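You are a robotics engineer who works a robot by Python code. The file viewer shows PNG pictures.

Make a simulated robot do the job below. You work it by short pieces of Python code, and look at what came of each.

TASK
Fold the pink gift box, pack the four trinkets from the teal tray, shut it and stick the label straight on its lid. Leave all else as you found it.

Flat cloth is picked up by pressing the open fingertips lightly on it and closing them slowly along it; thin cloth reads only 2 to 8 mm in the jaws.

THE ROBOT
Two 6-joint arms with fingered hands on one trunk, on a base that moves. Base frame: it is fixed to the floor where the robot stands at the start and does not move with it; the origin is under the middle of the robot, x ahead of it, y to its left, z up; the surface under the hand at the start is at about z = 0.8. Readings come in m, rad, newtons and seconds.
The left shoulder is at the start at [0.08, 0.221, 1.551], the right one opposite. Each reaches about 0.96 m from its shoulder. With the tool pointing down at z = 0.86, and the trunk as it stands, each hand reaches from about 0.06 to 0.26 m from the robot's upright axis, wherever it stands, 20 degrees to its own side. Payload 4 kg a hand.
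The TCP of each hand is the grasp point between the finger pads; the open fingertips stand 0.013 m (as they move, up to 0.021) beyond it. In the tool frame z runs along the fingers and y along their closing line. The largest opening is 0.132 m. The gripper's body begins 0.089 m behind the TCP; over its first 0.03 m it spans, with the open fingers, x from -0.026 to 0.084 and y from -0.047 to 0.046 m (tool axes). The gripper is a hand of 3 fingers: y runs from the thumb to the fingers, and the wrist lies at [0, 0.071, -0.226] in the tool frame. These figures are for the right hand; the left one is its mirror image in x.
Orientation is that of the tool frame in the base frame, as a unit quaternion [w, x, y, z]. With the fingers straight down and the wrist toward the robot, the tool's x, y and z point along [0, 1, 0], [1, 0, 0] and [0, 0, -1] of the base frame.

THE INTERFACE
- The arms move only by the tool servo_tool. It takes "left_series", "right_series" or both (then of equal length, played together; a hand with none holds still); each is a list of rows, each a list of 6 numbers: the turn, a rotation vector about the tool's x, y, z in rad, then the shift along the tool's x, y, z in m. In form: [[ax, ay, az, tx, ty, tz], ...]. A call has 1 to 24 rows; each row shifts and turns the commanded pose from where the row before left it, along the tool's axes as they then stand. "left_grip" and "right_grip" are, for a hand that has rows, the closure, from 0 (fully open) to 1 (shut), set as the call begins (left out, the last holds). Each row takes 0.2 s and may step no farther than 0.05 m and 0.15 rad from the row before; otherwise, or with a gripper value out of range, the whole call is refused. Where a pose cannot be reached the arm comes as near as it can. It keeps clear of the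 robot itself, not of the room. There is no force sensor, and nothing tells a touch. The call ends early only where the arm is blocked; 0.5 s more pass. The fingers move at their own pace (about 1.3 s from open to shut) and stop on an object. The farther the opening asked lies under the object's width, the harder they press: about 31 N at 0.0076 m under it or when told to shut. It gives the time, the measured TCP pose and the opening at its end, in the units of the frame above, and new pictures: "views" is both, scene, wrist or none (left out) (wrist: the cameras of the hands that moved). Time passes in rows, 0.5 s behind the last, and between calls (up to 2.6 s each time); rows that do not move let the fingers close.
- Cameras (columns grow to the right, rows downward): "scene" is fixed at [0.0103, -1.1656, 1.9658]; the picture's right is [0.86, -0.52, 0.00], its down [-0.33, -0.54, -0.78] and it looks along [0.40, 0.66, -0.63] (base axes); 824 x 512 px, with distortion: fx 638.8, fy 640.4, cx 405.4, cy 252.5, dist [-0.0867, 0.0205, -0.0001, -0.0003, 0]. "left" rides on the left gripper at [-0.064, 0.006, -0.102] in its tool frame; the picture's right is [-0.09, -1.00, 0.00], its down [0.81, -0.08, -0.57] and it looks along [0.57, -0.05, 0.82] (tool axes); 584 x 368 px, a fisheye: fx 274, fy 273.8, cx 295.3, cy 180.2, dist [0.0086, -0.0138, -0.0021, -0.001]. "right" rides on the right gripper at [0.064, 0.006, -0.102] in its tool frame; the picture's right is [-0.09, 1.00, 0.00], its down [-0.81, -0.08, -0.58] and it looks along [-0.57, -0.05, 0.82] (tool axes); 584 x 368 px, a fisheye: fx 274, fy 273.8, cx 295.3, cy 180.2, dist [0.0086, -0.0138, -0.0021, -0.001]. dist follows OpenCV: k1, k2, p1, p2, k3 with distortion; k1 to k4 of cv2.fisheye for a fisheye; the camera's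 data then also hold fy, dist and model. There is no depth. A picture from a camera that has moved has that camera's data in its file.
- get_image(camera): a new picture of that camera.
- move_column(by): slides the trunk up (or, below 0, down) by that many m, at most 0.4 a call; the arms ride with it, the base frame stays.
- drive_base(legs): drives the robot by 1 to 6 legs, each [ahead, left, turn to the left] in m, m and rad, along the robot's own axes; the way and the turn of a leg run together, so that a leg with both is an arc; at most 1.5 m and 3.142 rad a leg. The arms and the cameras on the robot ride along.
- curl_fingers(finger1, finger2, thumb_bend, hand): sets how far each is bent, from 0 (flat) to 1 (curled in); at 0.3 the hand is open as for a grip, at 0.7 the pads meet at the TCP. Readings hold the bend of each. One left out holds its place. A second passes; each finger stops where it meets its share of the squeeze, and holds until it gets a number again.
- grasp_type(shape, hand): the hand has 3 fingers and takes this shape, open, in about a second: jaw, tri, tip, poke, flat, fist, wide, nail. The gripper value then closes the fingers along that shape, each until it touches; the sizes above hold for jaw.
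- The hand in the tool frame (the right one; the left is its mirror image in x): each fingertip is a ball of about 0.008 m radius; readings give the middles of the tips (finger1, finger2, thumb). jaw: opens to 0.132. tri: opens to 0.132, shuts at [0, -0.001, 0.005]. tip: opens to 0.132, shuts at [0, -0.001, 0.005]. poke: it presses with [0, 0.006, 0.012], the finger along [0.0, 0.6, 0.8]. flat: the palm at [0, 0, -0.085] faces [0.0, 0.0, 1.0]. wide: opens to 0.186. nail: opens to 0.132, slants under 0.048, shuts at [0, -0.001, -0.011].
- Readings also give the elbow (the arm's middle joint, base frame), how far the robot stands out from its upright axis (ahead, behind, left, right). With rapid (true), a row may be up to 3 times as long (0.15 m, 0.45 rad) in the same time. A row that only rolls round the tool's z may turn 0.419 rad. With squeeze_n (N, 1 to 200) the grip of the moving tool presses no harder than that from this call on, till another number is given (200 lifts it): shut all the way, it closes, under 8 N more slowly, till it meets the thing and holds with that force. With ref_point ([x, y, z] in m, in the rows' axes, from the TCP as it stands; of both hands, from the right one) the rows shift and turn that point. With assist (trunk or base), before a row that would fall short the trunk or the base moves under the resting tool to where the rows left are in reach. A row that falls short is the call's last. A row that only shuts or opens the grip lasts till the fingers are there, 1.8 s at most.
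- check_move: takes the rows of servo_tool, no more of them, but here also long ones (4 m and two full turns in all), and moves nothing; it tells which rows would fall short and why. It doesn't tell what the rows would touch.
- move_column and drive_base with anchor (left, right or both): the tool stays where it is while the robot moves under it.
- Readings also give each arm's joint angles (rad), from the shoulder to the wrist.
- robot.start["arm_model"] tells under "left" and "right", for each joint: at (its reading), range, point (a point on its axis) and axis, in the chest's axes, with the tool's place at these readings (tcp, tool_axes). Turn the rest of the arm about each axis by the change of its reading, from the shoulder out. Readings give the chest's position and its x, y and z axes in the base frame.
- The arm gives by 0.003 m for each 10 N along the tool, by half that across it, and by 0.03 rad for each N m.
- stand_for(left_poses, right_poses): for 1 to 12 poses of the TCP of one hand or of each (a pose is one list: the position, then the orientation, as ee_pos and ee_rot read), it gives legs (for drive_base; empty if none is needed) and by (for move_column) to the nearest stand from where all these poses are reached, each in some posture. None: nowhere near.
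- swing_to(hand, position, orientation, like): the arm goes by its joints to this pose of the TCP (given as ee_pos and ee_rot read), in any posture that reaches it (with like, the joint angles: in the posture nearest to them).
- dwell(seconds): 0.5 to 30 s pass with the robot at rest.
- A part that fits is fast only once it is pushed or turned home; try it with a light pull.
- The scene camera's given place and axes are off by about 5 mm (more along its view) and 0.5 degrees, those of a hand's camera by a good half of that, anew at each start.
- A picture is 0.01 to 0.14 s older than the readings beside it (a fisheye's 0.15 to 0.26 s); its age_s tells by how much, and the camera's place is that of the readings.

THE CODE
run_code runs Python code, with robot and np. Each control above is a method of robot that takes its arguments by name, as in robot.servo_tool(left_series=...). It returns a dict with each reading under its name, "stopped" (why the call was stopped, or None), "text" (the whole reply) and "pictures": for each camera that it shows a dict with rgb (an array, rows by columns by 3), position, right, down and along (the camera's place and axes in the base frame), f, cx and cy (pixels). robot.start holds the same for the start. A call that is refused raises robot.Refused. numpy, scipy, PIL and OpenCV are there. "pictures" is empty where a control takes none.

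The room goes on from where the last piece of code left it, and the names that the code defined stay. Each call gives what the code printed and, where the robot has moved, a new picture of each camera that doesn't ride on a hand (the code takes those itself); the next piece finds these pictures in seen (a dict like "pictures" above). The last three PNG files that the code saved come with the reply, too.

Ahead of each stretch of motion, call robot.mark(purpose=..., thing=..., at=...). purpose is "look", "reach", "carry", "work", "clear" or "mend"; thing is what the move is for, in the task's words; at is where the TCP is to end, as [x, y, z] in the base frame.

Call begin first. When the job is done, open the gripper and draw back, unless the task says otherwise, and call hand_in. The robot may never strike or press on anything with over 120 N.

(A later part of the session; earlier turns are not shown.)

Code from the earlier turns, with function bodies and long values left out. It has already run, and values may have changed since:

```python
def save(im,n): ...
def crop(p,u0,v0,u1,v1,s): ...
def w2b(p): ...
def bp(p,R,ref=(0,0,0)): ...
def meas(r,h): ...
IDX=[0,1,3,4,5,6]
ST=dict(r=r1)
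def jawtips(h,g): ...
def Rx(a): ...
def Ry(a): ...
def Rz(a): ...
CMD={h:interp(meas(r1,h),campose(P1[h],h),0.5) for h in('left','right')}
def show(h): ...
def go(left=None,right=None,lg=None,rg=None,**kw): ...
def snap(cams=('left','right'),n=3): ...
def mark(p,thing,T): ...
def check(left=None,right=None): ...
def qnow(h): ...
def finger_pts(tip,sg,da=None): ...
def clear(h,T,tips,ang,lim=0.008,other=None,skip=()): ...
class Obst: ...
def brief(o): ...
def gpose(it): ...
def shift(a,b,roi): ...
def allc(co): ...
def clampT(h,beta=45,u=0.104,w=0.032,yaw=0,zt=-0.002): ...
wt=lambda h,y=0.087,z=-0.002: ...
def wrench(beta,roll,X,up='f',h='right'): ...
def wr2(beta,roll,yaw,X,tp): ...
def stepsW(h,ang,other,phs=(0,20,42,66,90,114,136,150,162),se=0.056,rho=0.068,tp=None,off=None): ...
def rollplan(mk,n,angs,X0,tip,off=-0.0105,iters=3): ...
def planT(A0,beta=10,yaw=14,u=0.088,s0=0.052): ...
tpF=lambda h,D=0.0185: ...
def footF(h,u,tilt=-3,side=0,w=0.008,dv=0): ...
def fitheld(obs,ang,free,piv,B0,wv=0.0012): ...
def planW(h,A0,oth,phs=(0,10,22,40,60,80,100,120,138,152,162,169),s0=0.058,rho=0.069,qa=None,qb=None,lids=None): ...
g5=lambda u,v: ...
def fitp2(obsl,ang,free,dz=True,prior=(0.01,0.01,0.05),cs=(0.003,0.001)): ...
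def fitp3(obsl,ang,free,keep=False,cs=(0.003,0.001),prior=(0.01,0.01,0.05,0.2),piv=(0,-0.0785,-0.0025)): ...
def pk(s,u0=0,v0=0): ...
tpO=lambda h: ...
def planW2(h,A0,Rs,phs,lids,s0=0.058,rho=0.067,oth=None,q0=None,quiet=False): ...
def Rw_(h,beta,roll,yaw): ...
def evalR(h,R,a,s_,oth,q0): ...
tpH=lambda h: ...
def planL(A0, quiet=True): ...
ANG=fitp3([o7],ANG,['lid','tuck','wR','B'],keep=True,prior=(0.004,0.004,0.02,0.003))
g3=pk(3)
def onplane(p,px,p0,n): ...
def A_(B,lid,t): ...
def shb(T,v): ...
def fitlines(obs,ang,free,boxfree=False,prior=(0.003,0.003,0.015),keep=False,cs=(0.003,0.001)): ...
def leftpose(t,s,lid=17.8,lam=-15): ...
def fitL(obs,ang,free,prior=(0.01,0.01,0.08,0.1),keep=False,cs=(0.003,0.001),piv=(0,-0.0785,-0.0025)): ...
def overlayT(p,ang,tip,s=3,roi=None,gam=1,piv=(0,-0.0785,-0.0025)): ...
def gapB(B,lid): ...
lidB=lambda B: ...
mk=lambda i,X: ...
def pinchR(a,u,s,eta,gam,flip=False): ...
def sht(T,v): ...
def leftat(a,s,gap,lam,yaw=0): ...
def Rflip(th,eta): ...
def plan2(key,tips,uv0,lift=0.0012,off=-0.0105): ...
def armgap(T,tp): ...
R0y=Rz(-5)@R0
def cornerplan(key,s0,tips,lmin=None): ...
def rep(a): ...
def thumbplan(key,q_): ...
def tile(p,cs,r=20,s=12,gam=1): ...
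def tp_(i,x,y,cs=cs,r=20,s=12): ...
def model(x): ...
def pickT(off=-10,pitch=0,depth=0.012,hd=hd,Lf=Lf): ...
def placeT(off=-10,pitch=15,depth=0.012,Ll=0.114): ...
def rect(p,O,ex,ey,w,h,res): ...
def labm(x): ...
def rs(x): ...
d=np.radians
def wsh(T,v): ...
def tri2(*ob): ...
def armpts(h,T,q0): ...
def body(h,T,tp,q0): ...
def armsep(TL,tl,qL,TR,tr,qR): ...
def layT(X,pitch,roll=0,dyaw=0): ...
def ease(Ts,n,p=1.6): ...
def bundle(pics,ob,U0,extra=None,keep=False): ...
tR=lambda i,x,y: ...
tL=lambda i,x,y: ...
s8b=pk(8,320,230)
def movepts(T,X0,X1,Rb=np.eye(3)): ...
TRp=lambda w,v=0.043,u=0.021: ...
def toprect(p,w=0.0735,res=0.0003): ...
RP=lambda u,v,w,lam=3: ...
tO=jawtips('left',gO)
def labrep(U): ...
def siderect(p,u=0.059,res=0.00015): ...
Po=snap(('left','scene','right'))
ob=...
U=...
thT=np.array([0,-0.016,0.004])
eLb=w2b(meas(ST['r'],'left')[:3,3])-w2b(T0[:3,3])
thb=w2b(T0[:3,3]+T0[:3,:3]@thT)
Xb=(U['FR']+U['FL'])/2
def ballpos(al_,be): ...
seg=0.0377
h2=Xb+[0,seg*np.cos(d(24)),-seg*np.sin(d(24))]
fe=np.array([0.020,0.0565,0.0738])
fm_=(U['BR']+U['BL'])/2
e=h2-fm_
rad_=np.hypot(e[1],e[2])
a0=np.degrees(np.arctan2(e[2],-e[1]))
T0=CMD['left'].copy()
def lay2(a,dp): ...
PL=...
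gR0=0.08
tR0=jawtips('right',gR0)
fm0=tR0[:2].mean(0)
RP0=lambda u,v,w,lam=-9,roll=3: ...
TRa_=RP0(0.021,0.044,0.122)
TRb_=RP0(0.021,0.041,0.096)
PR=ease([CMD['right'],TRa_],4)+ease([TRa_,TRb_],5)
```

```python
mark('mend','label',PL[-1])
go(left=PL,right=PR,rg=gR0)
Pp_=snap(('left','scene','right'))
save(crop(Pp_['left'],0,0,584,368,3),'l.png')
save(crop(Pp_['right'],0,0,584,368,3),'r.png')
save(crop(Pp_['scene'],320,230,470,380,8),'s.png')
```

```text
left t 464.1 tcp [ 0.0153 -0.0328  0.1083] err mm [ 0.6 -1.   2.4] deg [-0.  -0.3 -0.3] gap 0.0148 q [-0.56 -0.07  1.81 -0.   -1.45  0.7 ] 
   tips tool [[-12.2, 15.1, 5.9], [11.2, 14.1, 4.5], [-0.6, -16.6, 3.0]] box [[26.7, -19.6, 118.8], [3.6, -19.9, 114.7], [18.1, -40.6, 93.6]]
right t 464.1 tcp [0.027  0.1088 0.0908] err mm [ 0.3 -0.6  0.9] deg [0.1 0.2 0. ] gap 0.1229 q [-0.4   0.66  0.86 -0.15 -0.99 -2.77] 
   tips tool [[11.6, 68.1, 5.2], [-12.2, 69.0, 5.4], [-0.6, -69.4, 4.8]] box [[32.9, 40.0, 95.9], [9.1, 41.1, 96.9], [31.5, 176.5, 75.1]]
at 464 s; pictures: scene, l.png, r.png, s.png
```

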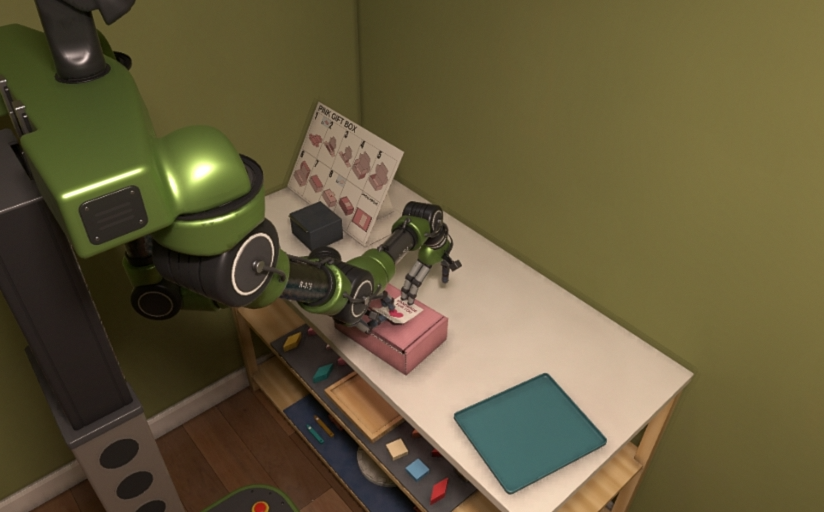

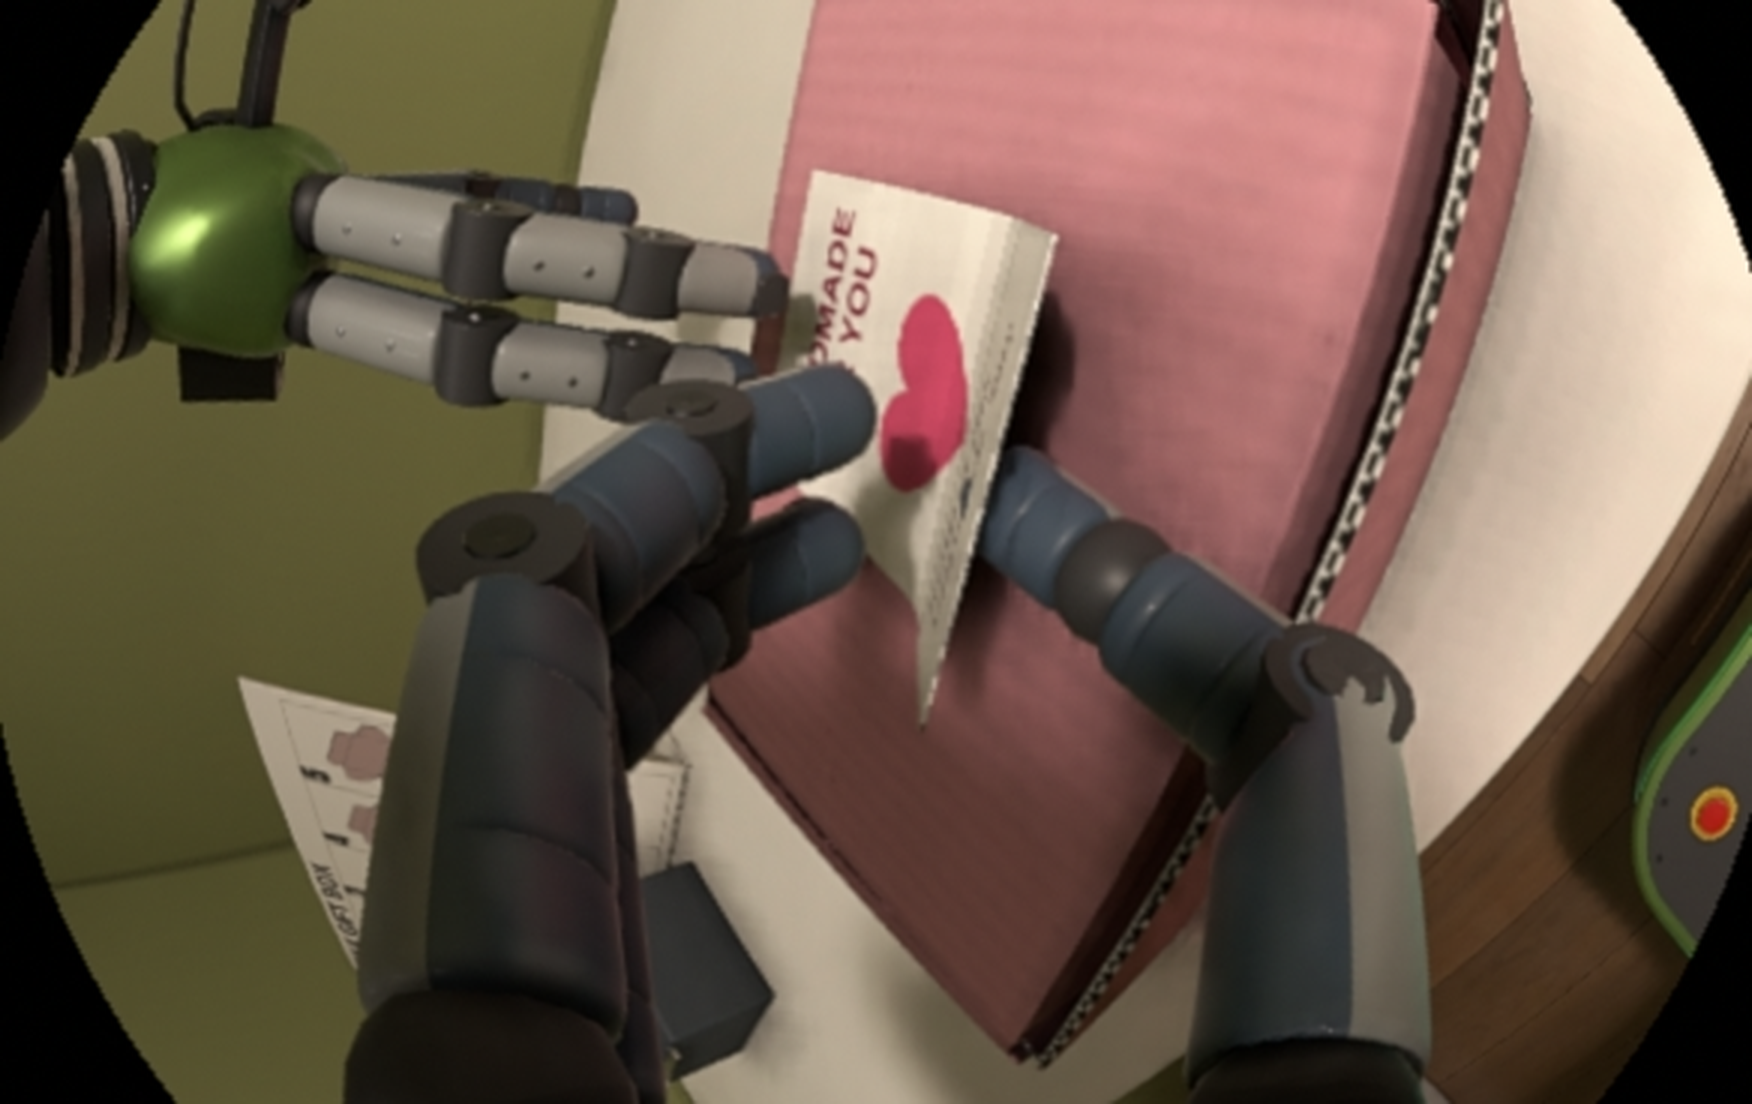

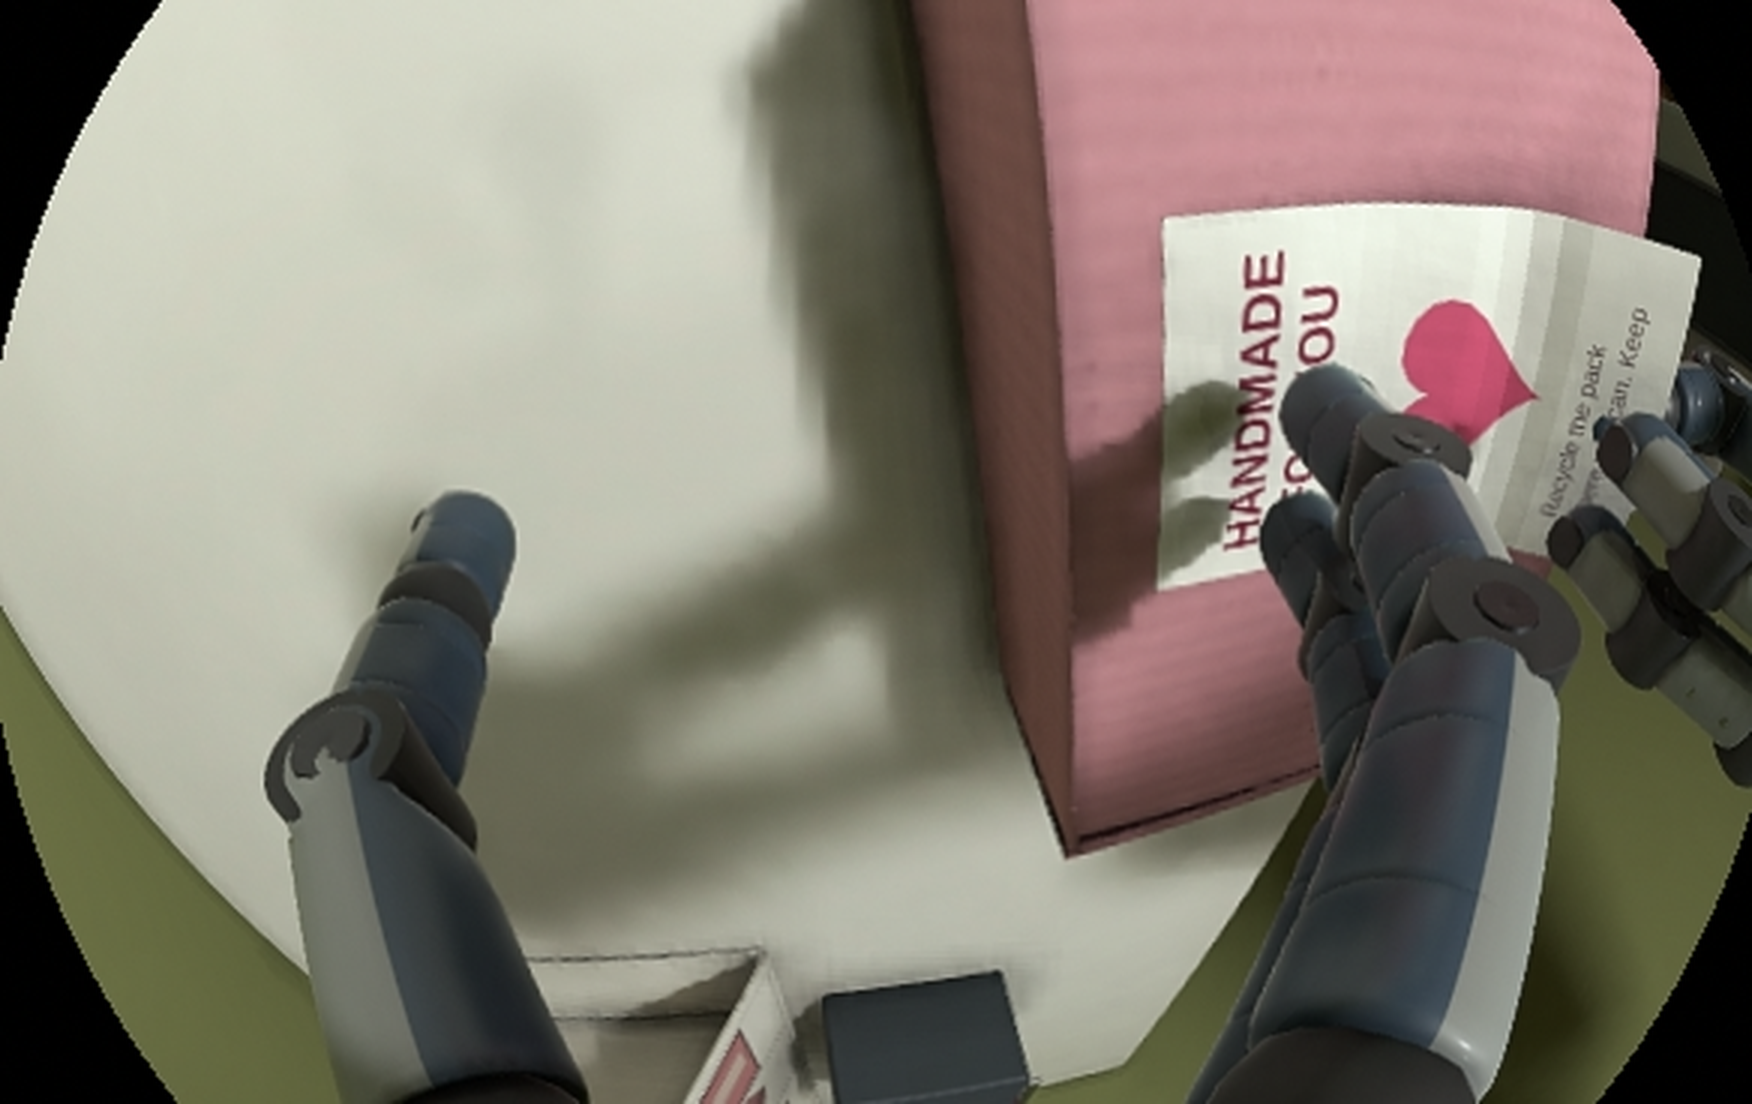

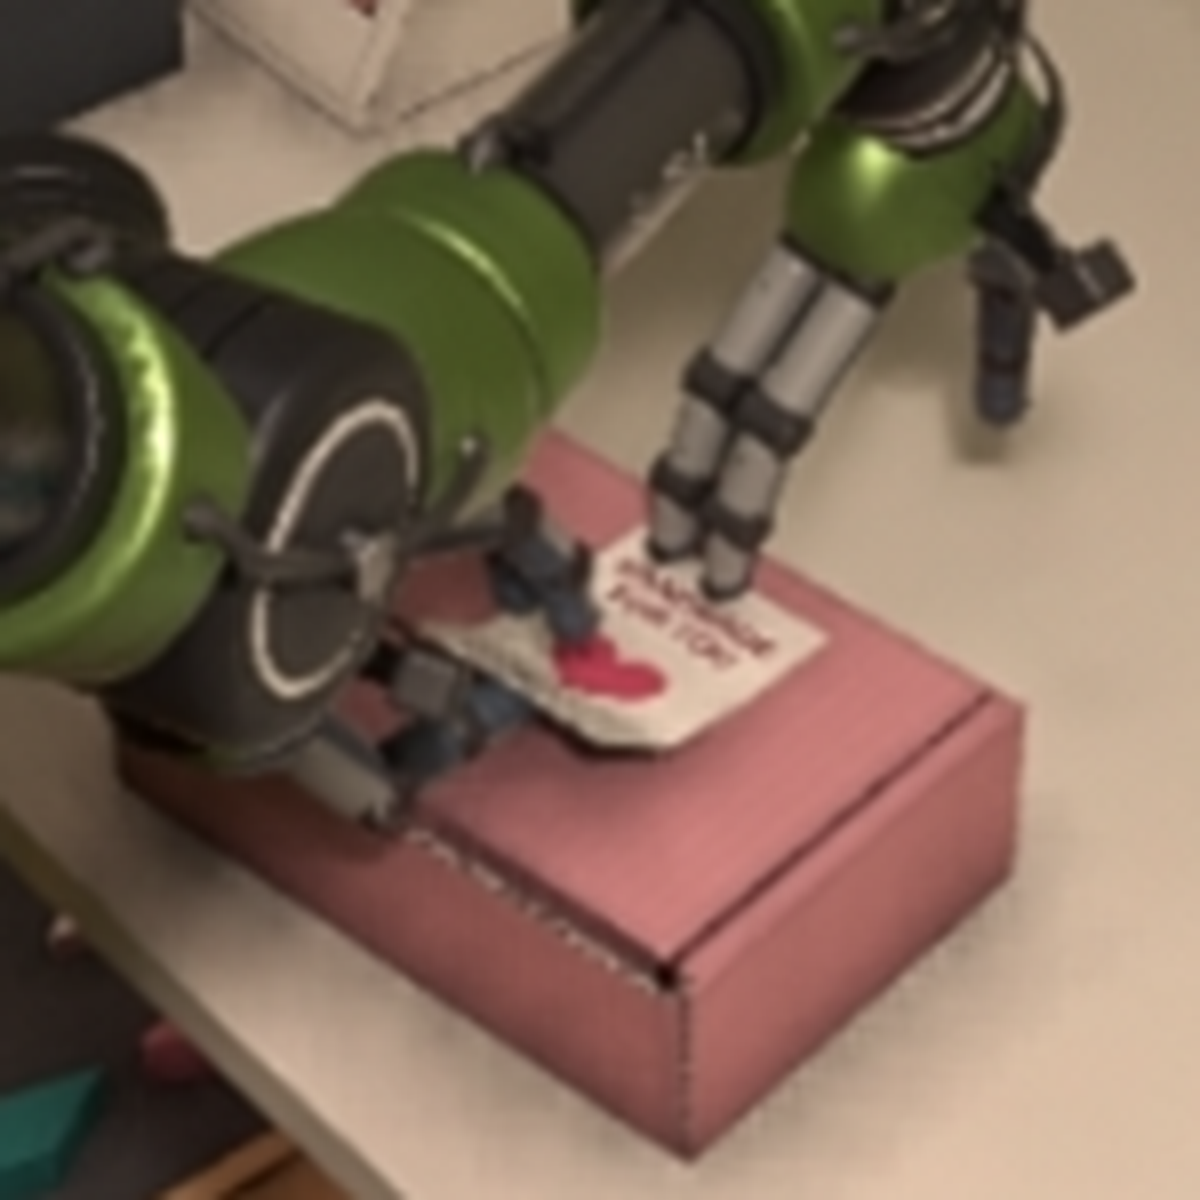

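```python
ob=[(0,'BR',g3(1163,217)),(0,'BL',g3(1158,591)),(0,'FR',g3(1702,258)),(0,'lBL',g3(1079,838)),(0,'wBL',g3(1066,859)),(0,('lBL','lFL'),g3(1280,777)),
(0,('lBR','lBL'),g3(1029,20)),(0,('lBR','lBL'),g3(1063,400)),(0,('lFR','lFL'),g3(1655,130)),
(1,'BR',g3(813,170)),(1,'FR',g3(1058,234)),(1,'FL',g3(922,731)),(1,('lBR','lBL'),g3(812,20)),(1,('lFR','lFL'),g3(1425,40)),(1,'lBL',g3(710,690)),(1,'lFL',g3(1018,1040)),
(2,'FR',s8b(592,744)),(2,'BR',s8b(832,634)),(2,'FL',s8b(415,626)),(2,'bFR',s8b(692,1161)),(2,'bBR',s8b(1013,875)),(2,'wBR',s8b(1027,708)),(2,'lFR',s8b(668,965)),(2,'lBR',s8b(990,692))]
U=bundle([Pp_['right'],Pp_['left'],Pp_['scene']],ob,dict(BR=[0.058,0.056,0.074],BL=[-0.019,0.056,0.074],FR=[0.058,-0.045,0.11],FL=[-0.019,-0.045,0.11]),extra=lambda m:[(np.linalg.norm(m['BR']-m['BL'])-0.0765)/0.001,(np.linalg.norm(m['FR']-m['FL'])-0.0765)/0.001,(m['BR'][2]-m['BL'][2])/0.0005])
labrep(U)
save(toprect(Pp_['right']),'t.png');save(siderect(Pp_['scene']),'s.png')
```

```text
box moved [1.6 0.4 0. ] th 18.03 res [ 0.3  0.2  0.4  0.5  0.8  0.3  0.2  1.5 -1.2  0.9  0.3  0.1  0.2 -0.2  0.3  0.2  0.8  1.1  1.3  1.   0.7  1.   0.2  0.4]
{'BR': [0.0583, 0.0577, 0.0743], 'BL': [-0.0175, 0.0576, 0.0742], 'FR': [0.0576, -0.047, 0.1085], 'FL': [-0.0188, -0.0461, 0.1081]}
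far edge yaw 0.09 roll 0.11 len 0.0759 mid [0.0204 0.0576 0.0743]
R edge yaw -0.41 len 0.1101
L edge yaw -0.71 len 0.1091
at 464 s; pictures: t.png, s.png
```

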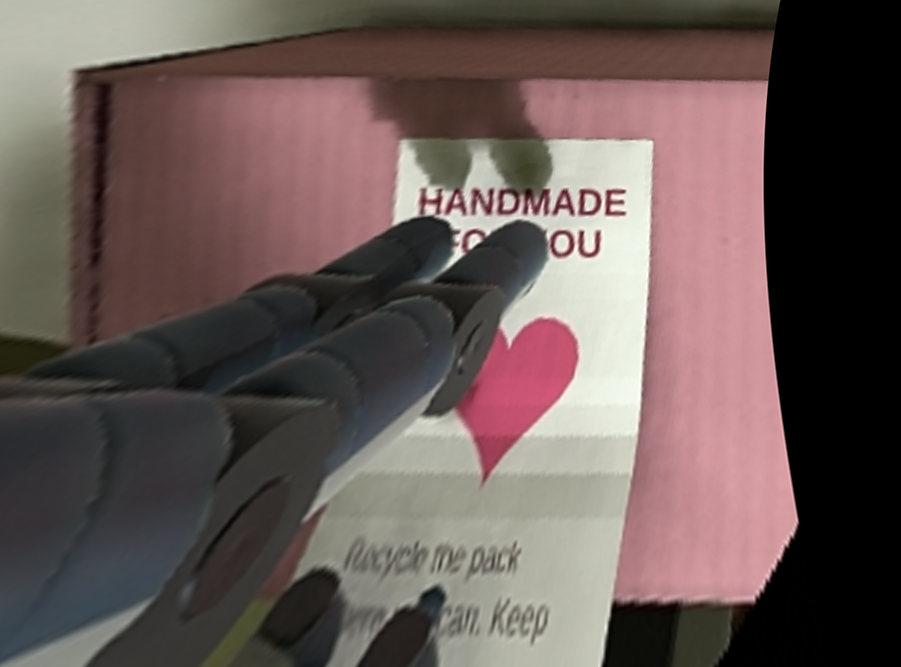

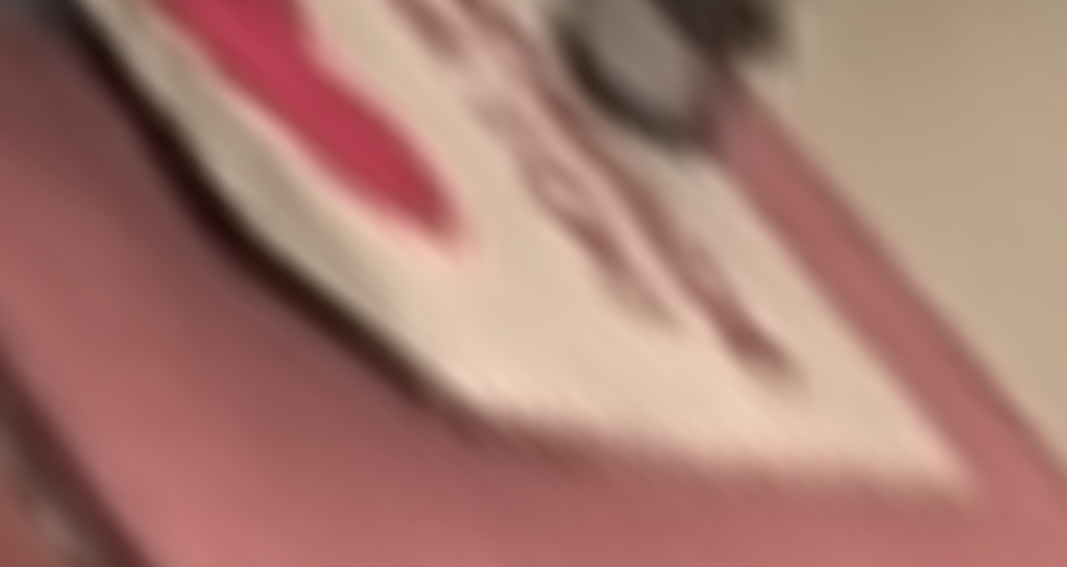

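```python
PR=[RP0(0.020,0.040,w) for w in(0.089,0.084,0.080,0.077,0.0745,0.0745)]
mark('work','label',PR[-1])
go(right=PR)
Pq_=snap(('left','scene','right'))
save(crop(Pq_['left'],150,0,450,300,4),'l.png')
save(crop(Pq_['right'],284,0,584,300,4),'r.png')
save(crop(Pq_['scene'],320,230,470,380,8),'s.png')
```

```text
right t 466.0 tcp [0.0258 0.1105 0.0731] err mm [0.1 2.1 4.7] deg [-0.5  0.2  0.1] gap 0.1227 q [-0.4   0.69  0.74 -0.15 -0.92 -2.76] 
   tips tool [[11.7, 71.1, 5.3], [-12.9, 69.9, 5.6], [-0.6, -69.4, 4.8]] box [[31.7, 38.7, 79.5], [7.3, 41.9, 80.0], [30.2, 177.9, 56.6]]
at 466 s; pictures: scene, l.png, r.png, s.png
```

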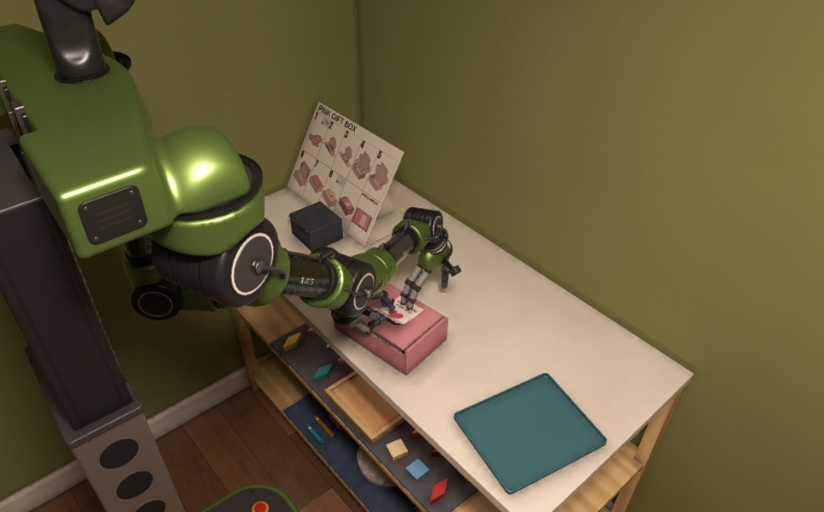

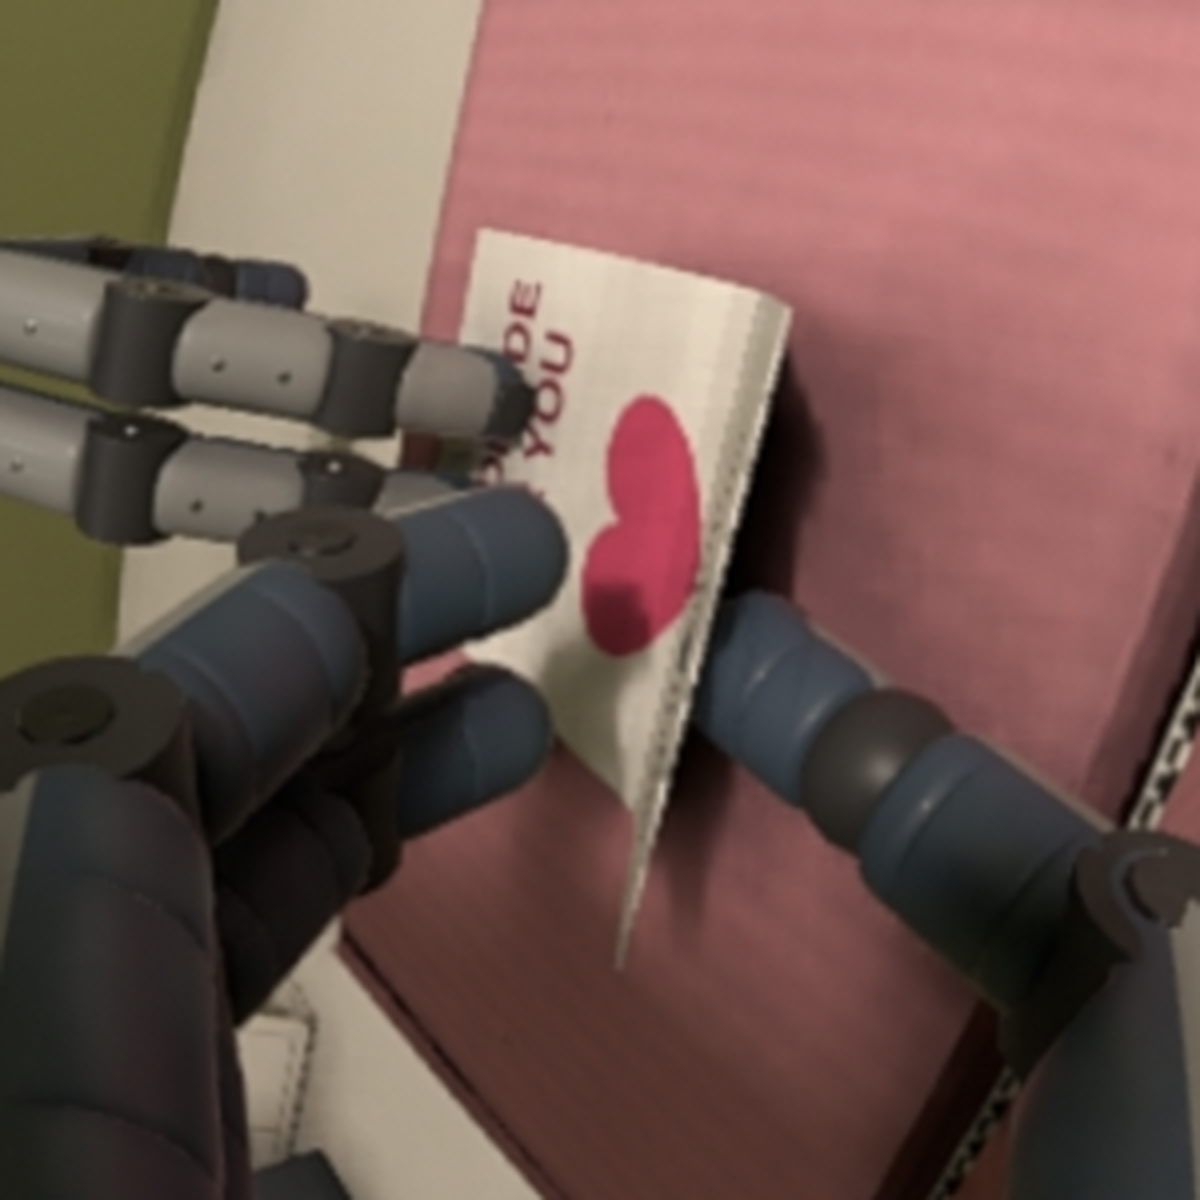

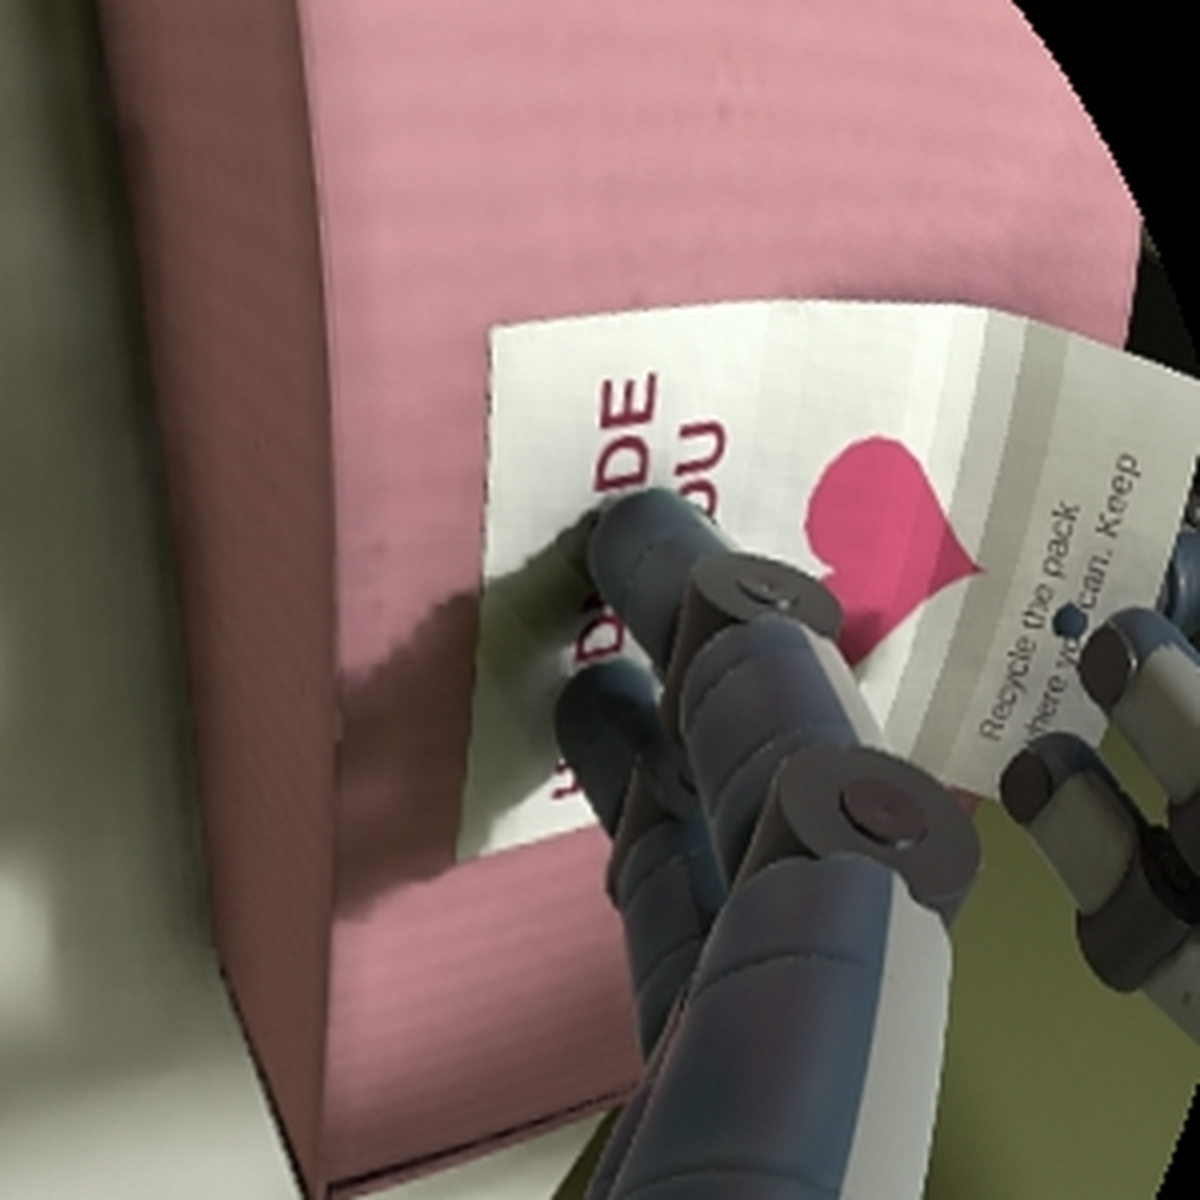

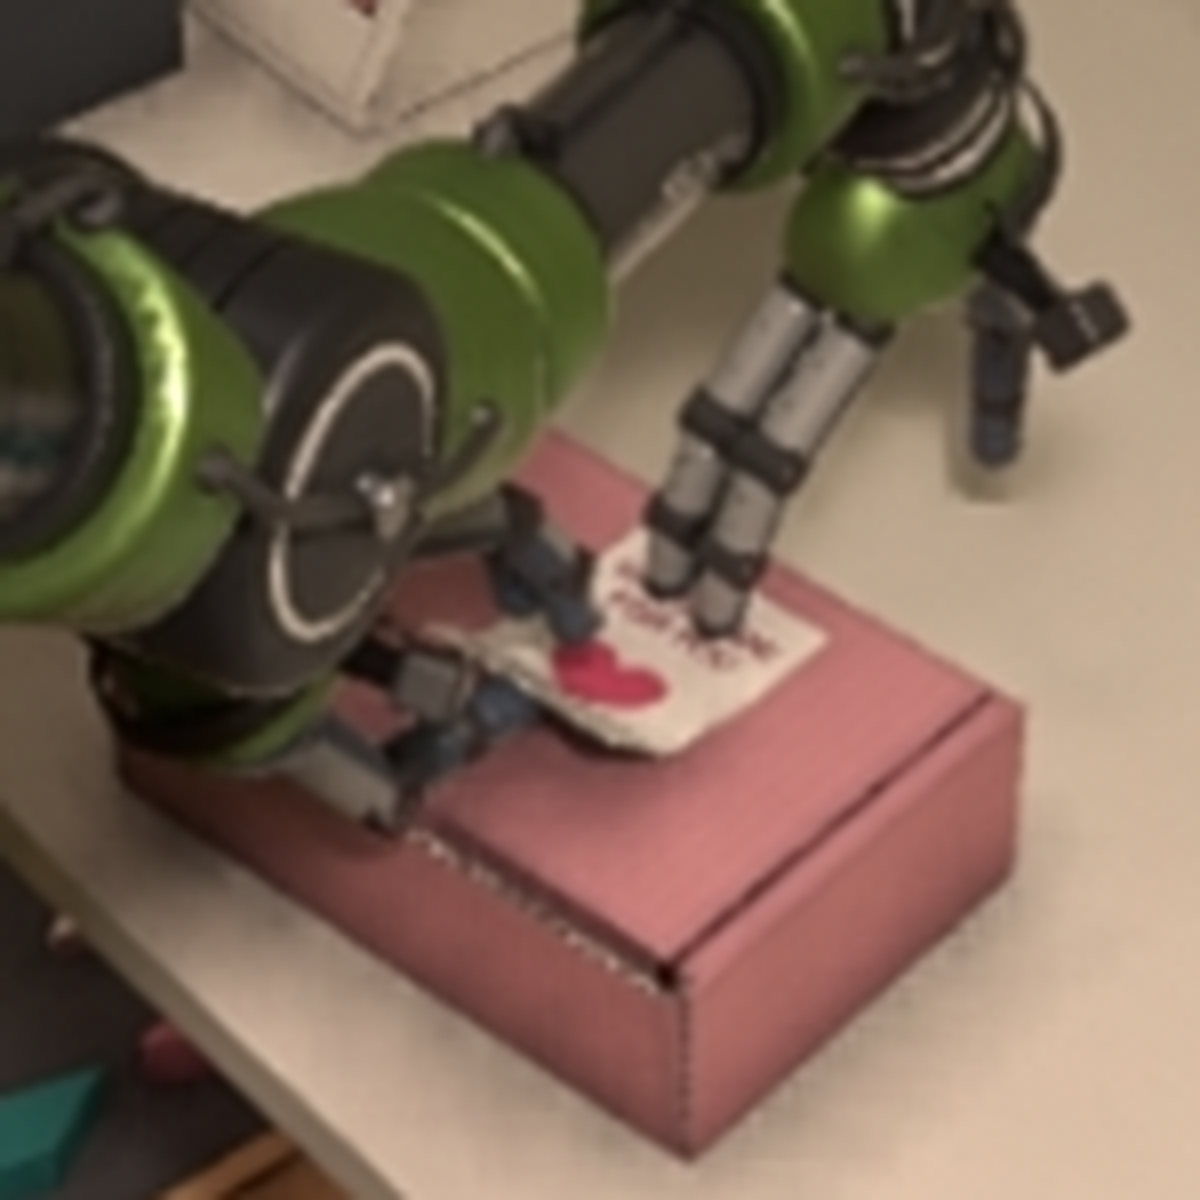

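```python
T0=CMD['left'].copy();gO=0.80;tO=jawtips('left',gO)
print(brief(clear('left',T0,tO,ANG,0.02)))
PL=[shb(T0,[0,-0.001,0.0015]),shb(T0,[0,-0.002,0.003])]
mark('work','label',PL[-1])
go(left=PL,lg=gO);show('right')
Pr_=snap(('left','scene','right'))
save(crop(Pr_['left'],150,0,450,300,4),'l.png')
save(crop(Pr_['right'],284,0,584,300,4),'r.png')
save(crop(Pr_['scene'],320,230,470,380,8),'s.png')
```

```text
F:th_1=8@None lid:th_2=2@None tuck:th_1=4@None
left t 467.8 tcp [ 0.0135 -0.0342  0.1115] err mm [-1.2 -0.4  2.6] deg [-0.  -0.3 -0.3] gap 0.0276 q [-0.56 -0.07  1.81 -0.01 -1.45  0.7 ] 
   tips tool [[-11.8, 20.9, 4.2], [12.2, 20.9, 5.0], [-0.1, -22.5, 3.9]] box [[23.6, -18.8, 127.5], [0.1, -16.7, 122.7], [16.5, -44.9, 91.6]]
right t 467.8 tcp [0.0264 0.1092 0.0724] err mm [0.8 0.8 4. ] deg [-0.7  0.2 -0. ] gap 0.1233 q [-0.4   0.7   0.74 -0.15 -0.92 -2.76] 
   tips tool [[12.3, 69.6, 4.7], [-12.0, 69.5, 6.6], [-0.6, -69.4, 4.8]] box [[32.9, 39.0, 79.3], [8.7, 40.9, 78.4], [31.1, 176.6, 55.7]]
at 468 s; pictures: scene, l.png, r.png, s.png
```

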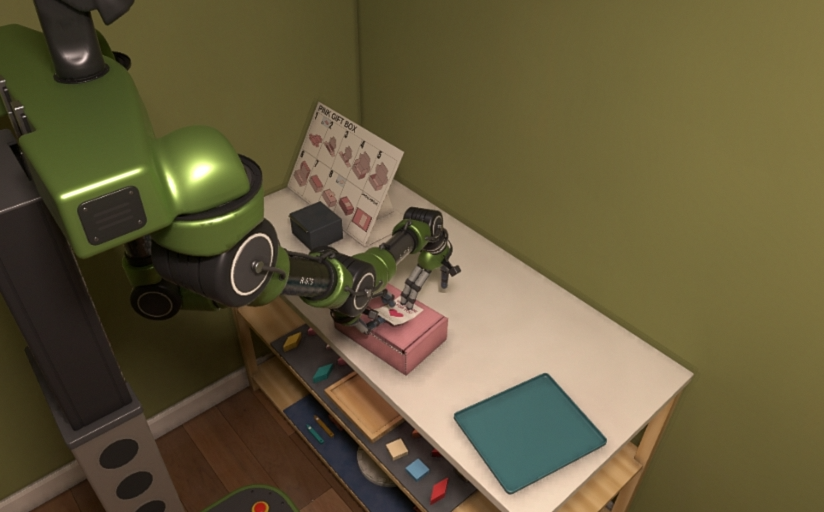

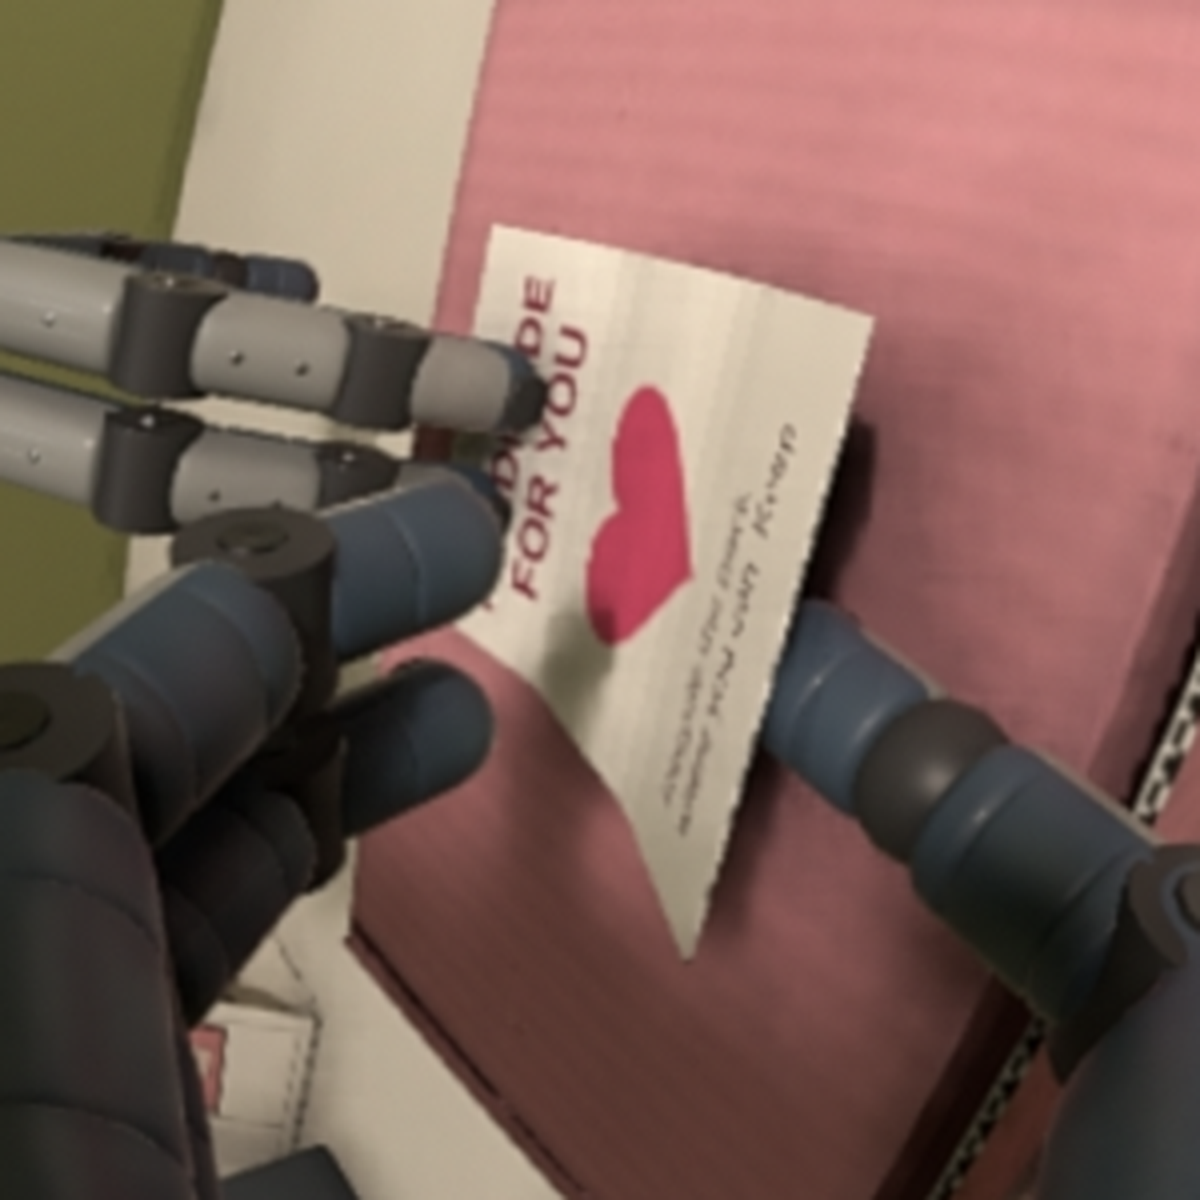

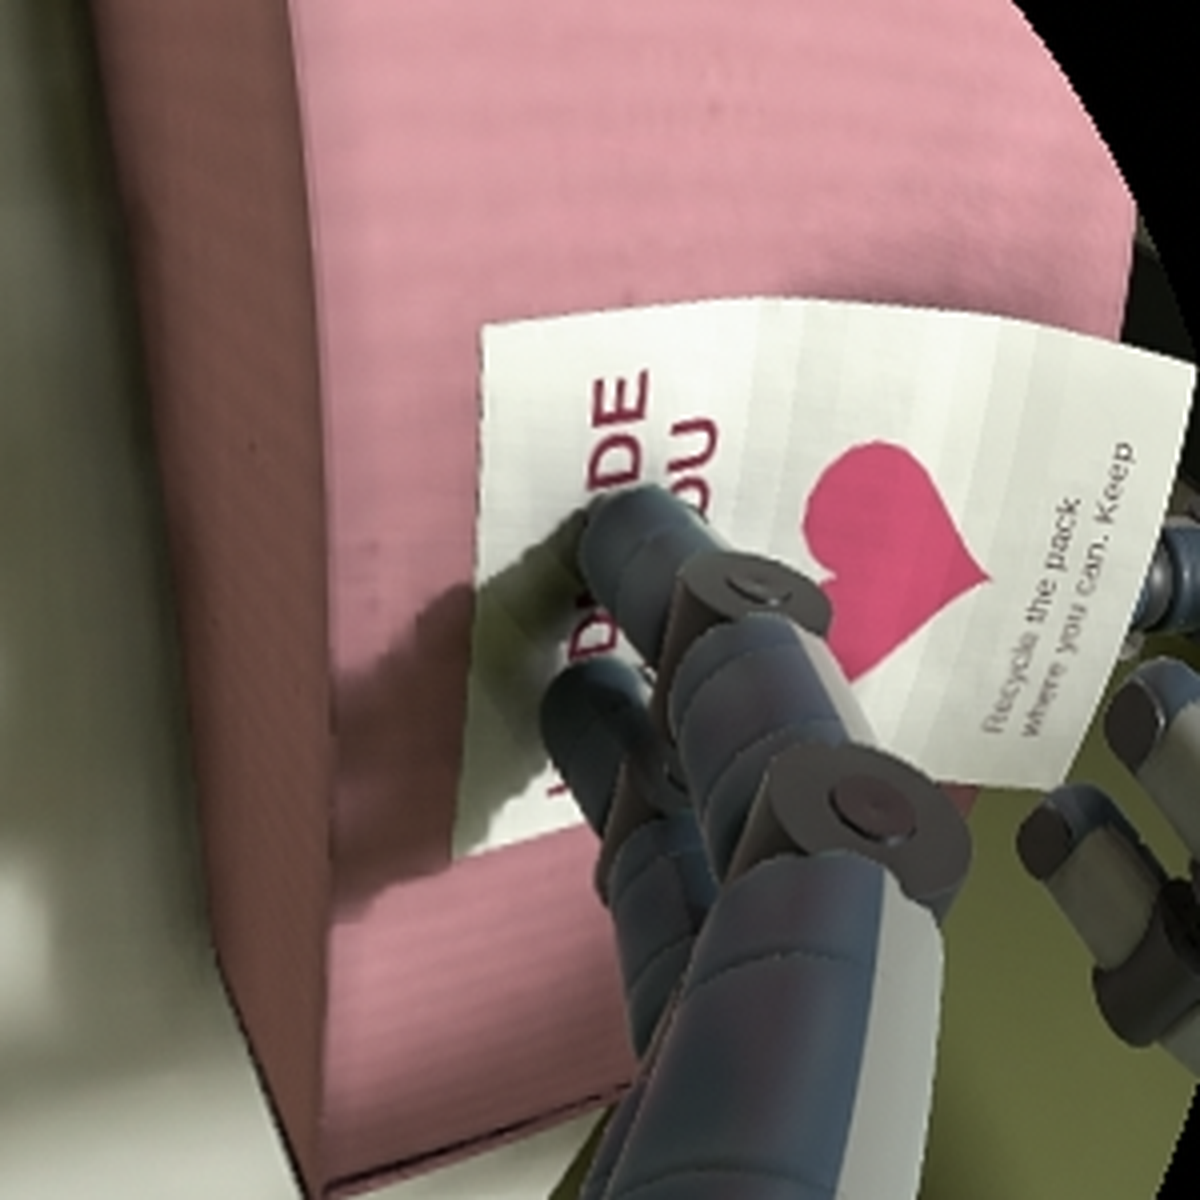

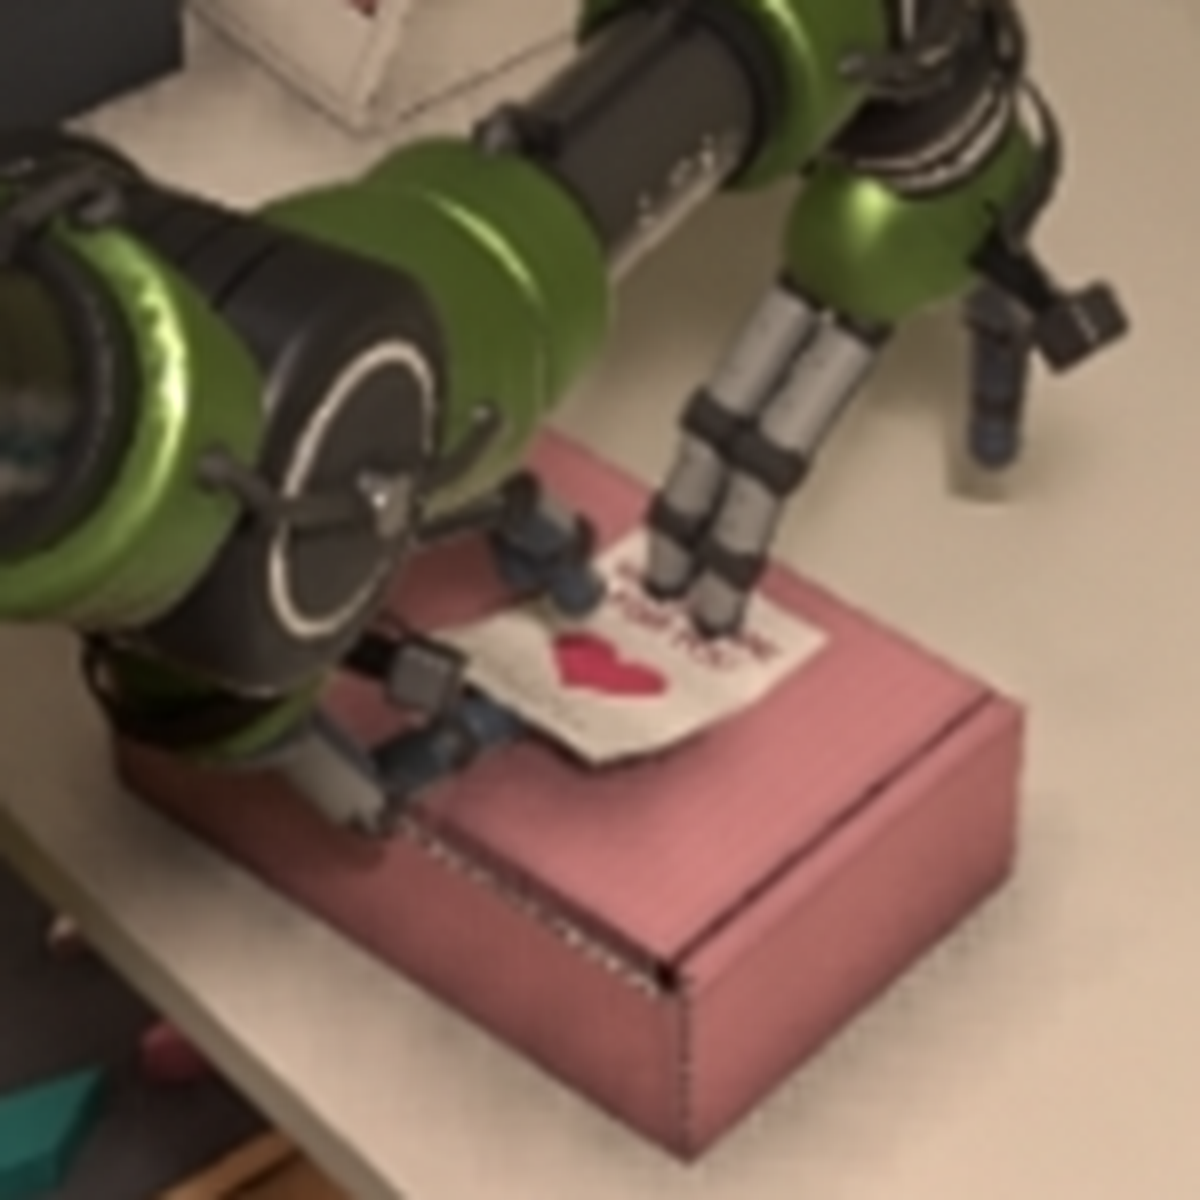

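```python
T0=CMD['left'].copy()
PL=[shb(T0,[0,-0.003,0.0003]),shb(T0,[0,-0.006,0.0007]),shb(T0,[0,-0.009,0.001])]
mark('clear','label',shb(T0,[0,-0.035,0.008]))
go(left=PL);show('right')
Ps_=snap(('left','scene','right'))
save(crop(Ps_['left'],150,0,450,300,4),'l.png')
save(crop(Ps_['right'],284,0,584,300,4),'r.png')
```

```text
left t 468.8 tcp [ 0.014  -0.0424  0.1106] err mm [-0.7  0.3  0.7] deg [-0.  -0.3 -0.3] gap 0.0276 q [-0.58 -0.09  1.83 -0.01 -1.46  0.72] 
   tips tool [[-11.8, 20.9, 4.2], [12.2, 20.9, 5.0], [-0.1, -22.5, 3.9]] box [[24.1, -27.1, 126.6], [0.7, -24.9, 121.8], [17.1, -53.1, 90.7]]
right t 468.8 tcp [0.0263 0.1092 0.0725] err mm [0.7 0.8 4.1] deg [-0.7  0.2 -0. ] gap 0.1227 q [-0.4   0.7   0.74 -0.15 -0.92 -2.76] 
   tips tool [[11.9, 69.7, 5.5], [-11.1, 67.7, 5.8], [-0.6, -69.4, 4.8]] box [[32.4, 38.8, 78.6], [9.6, 42.8, 78.9], [31.0, 176.6, 55.8]]
at 469 s; pictures: scene, l.png, r.png
```

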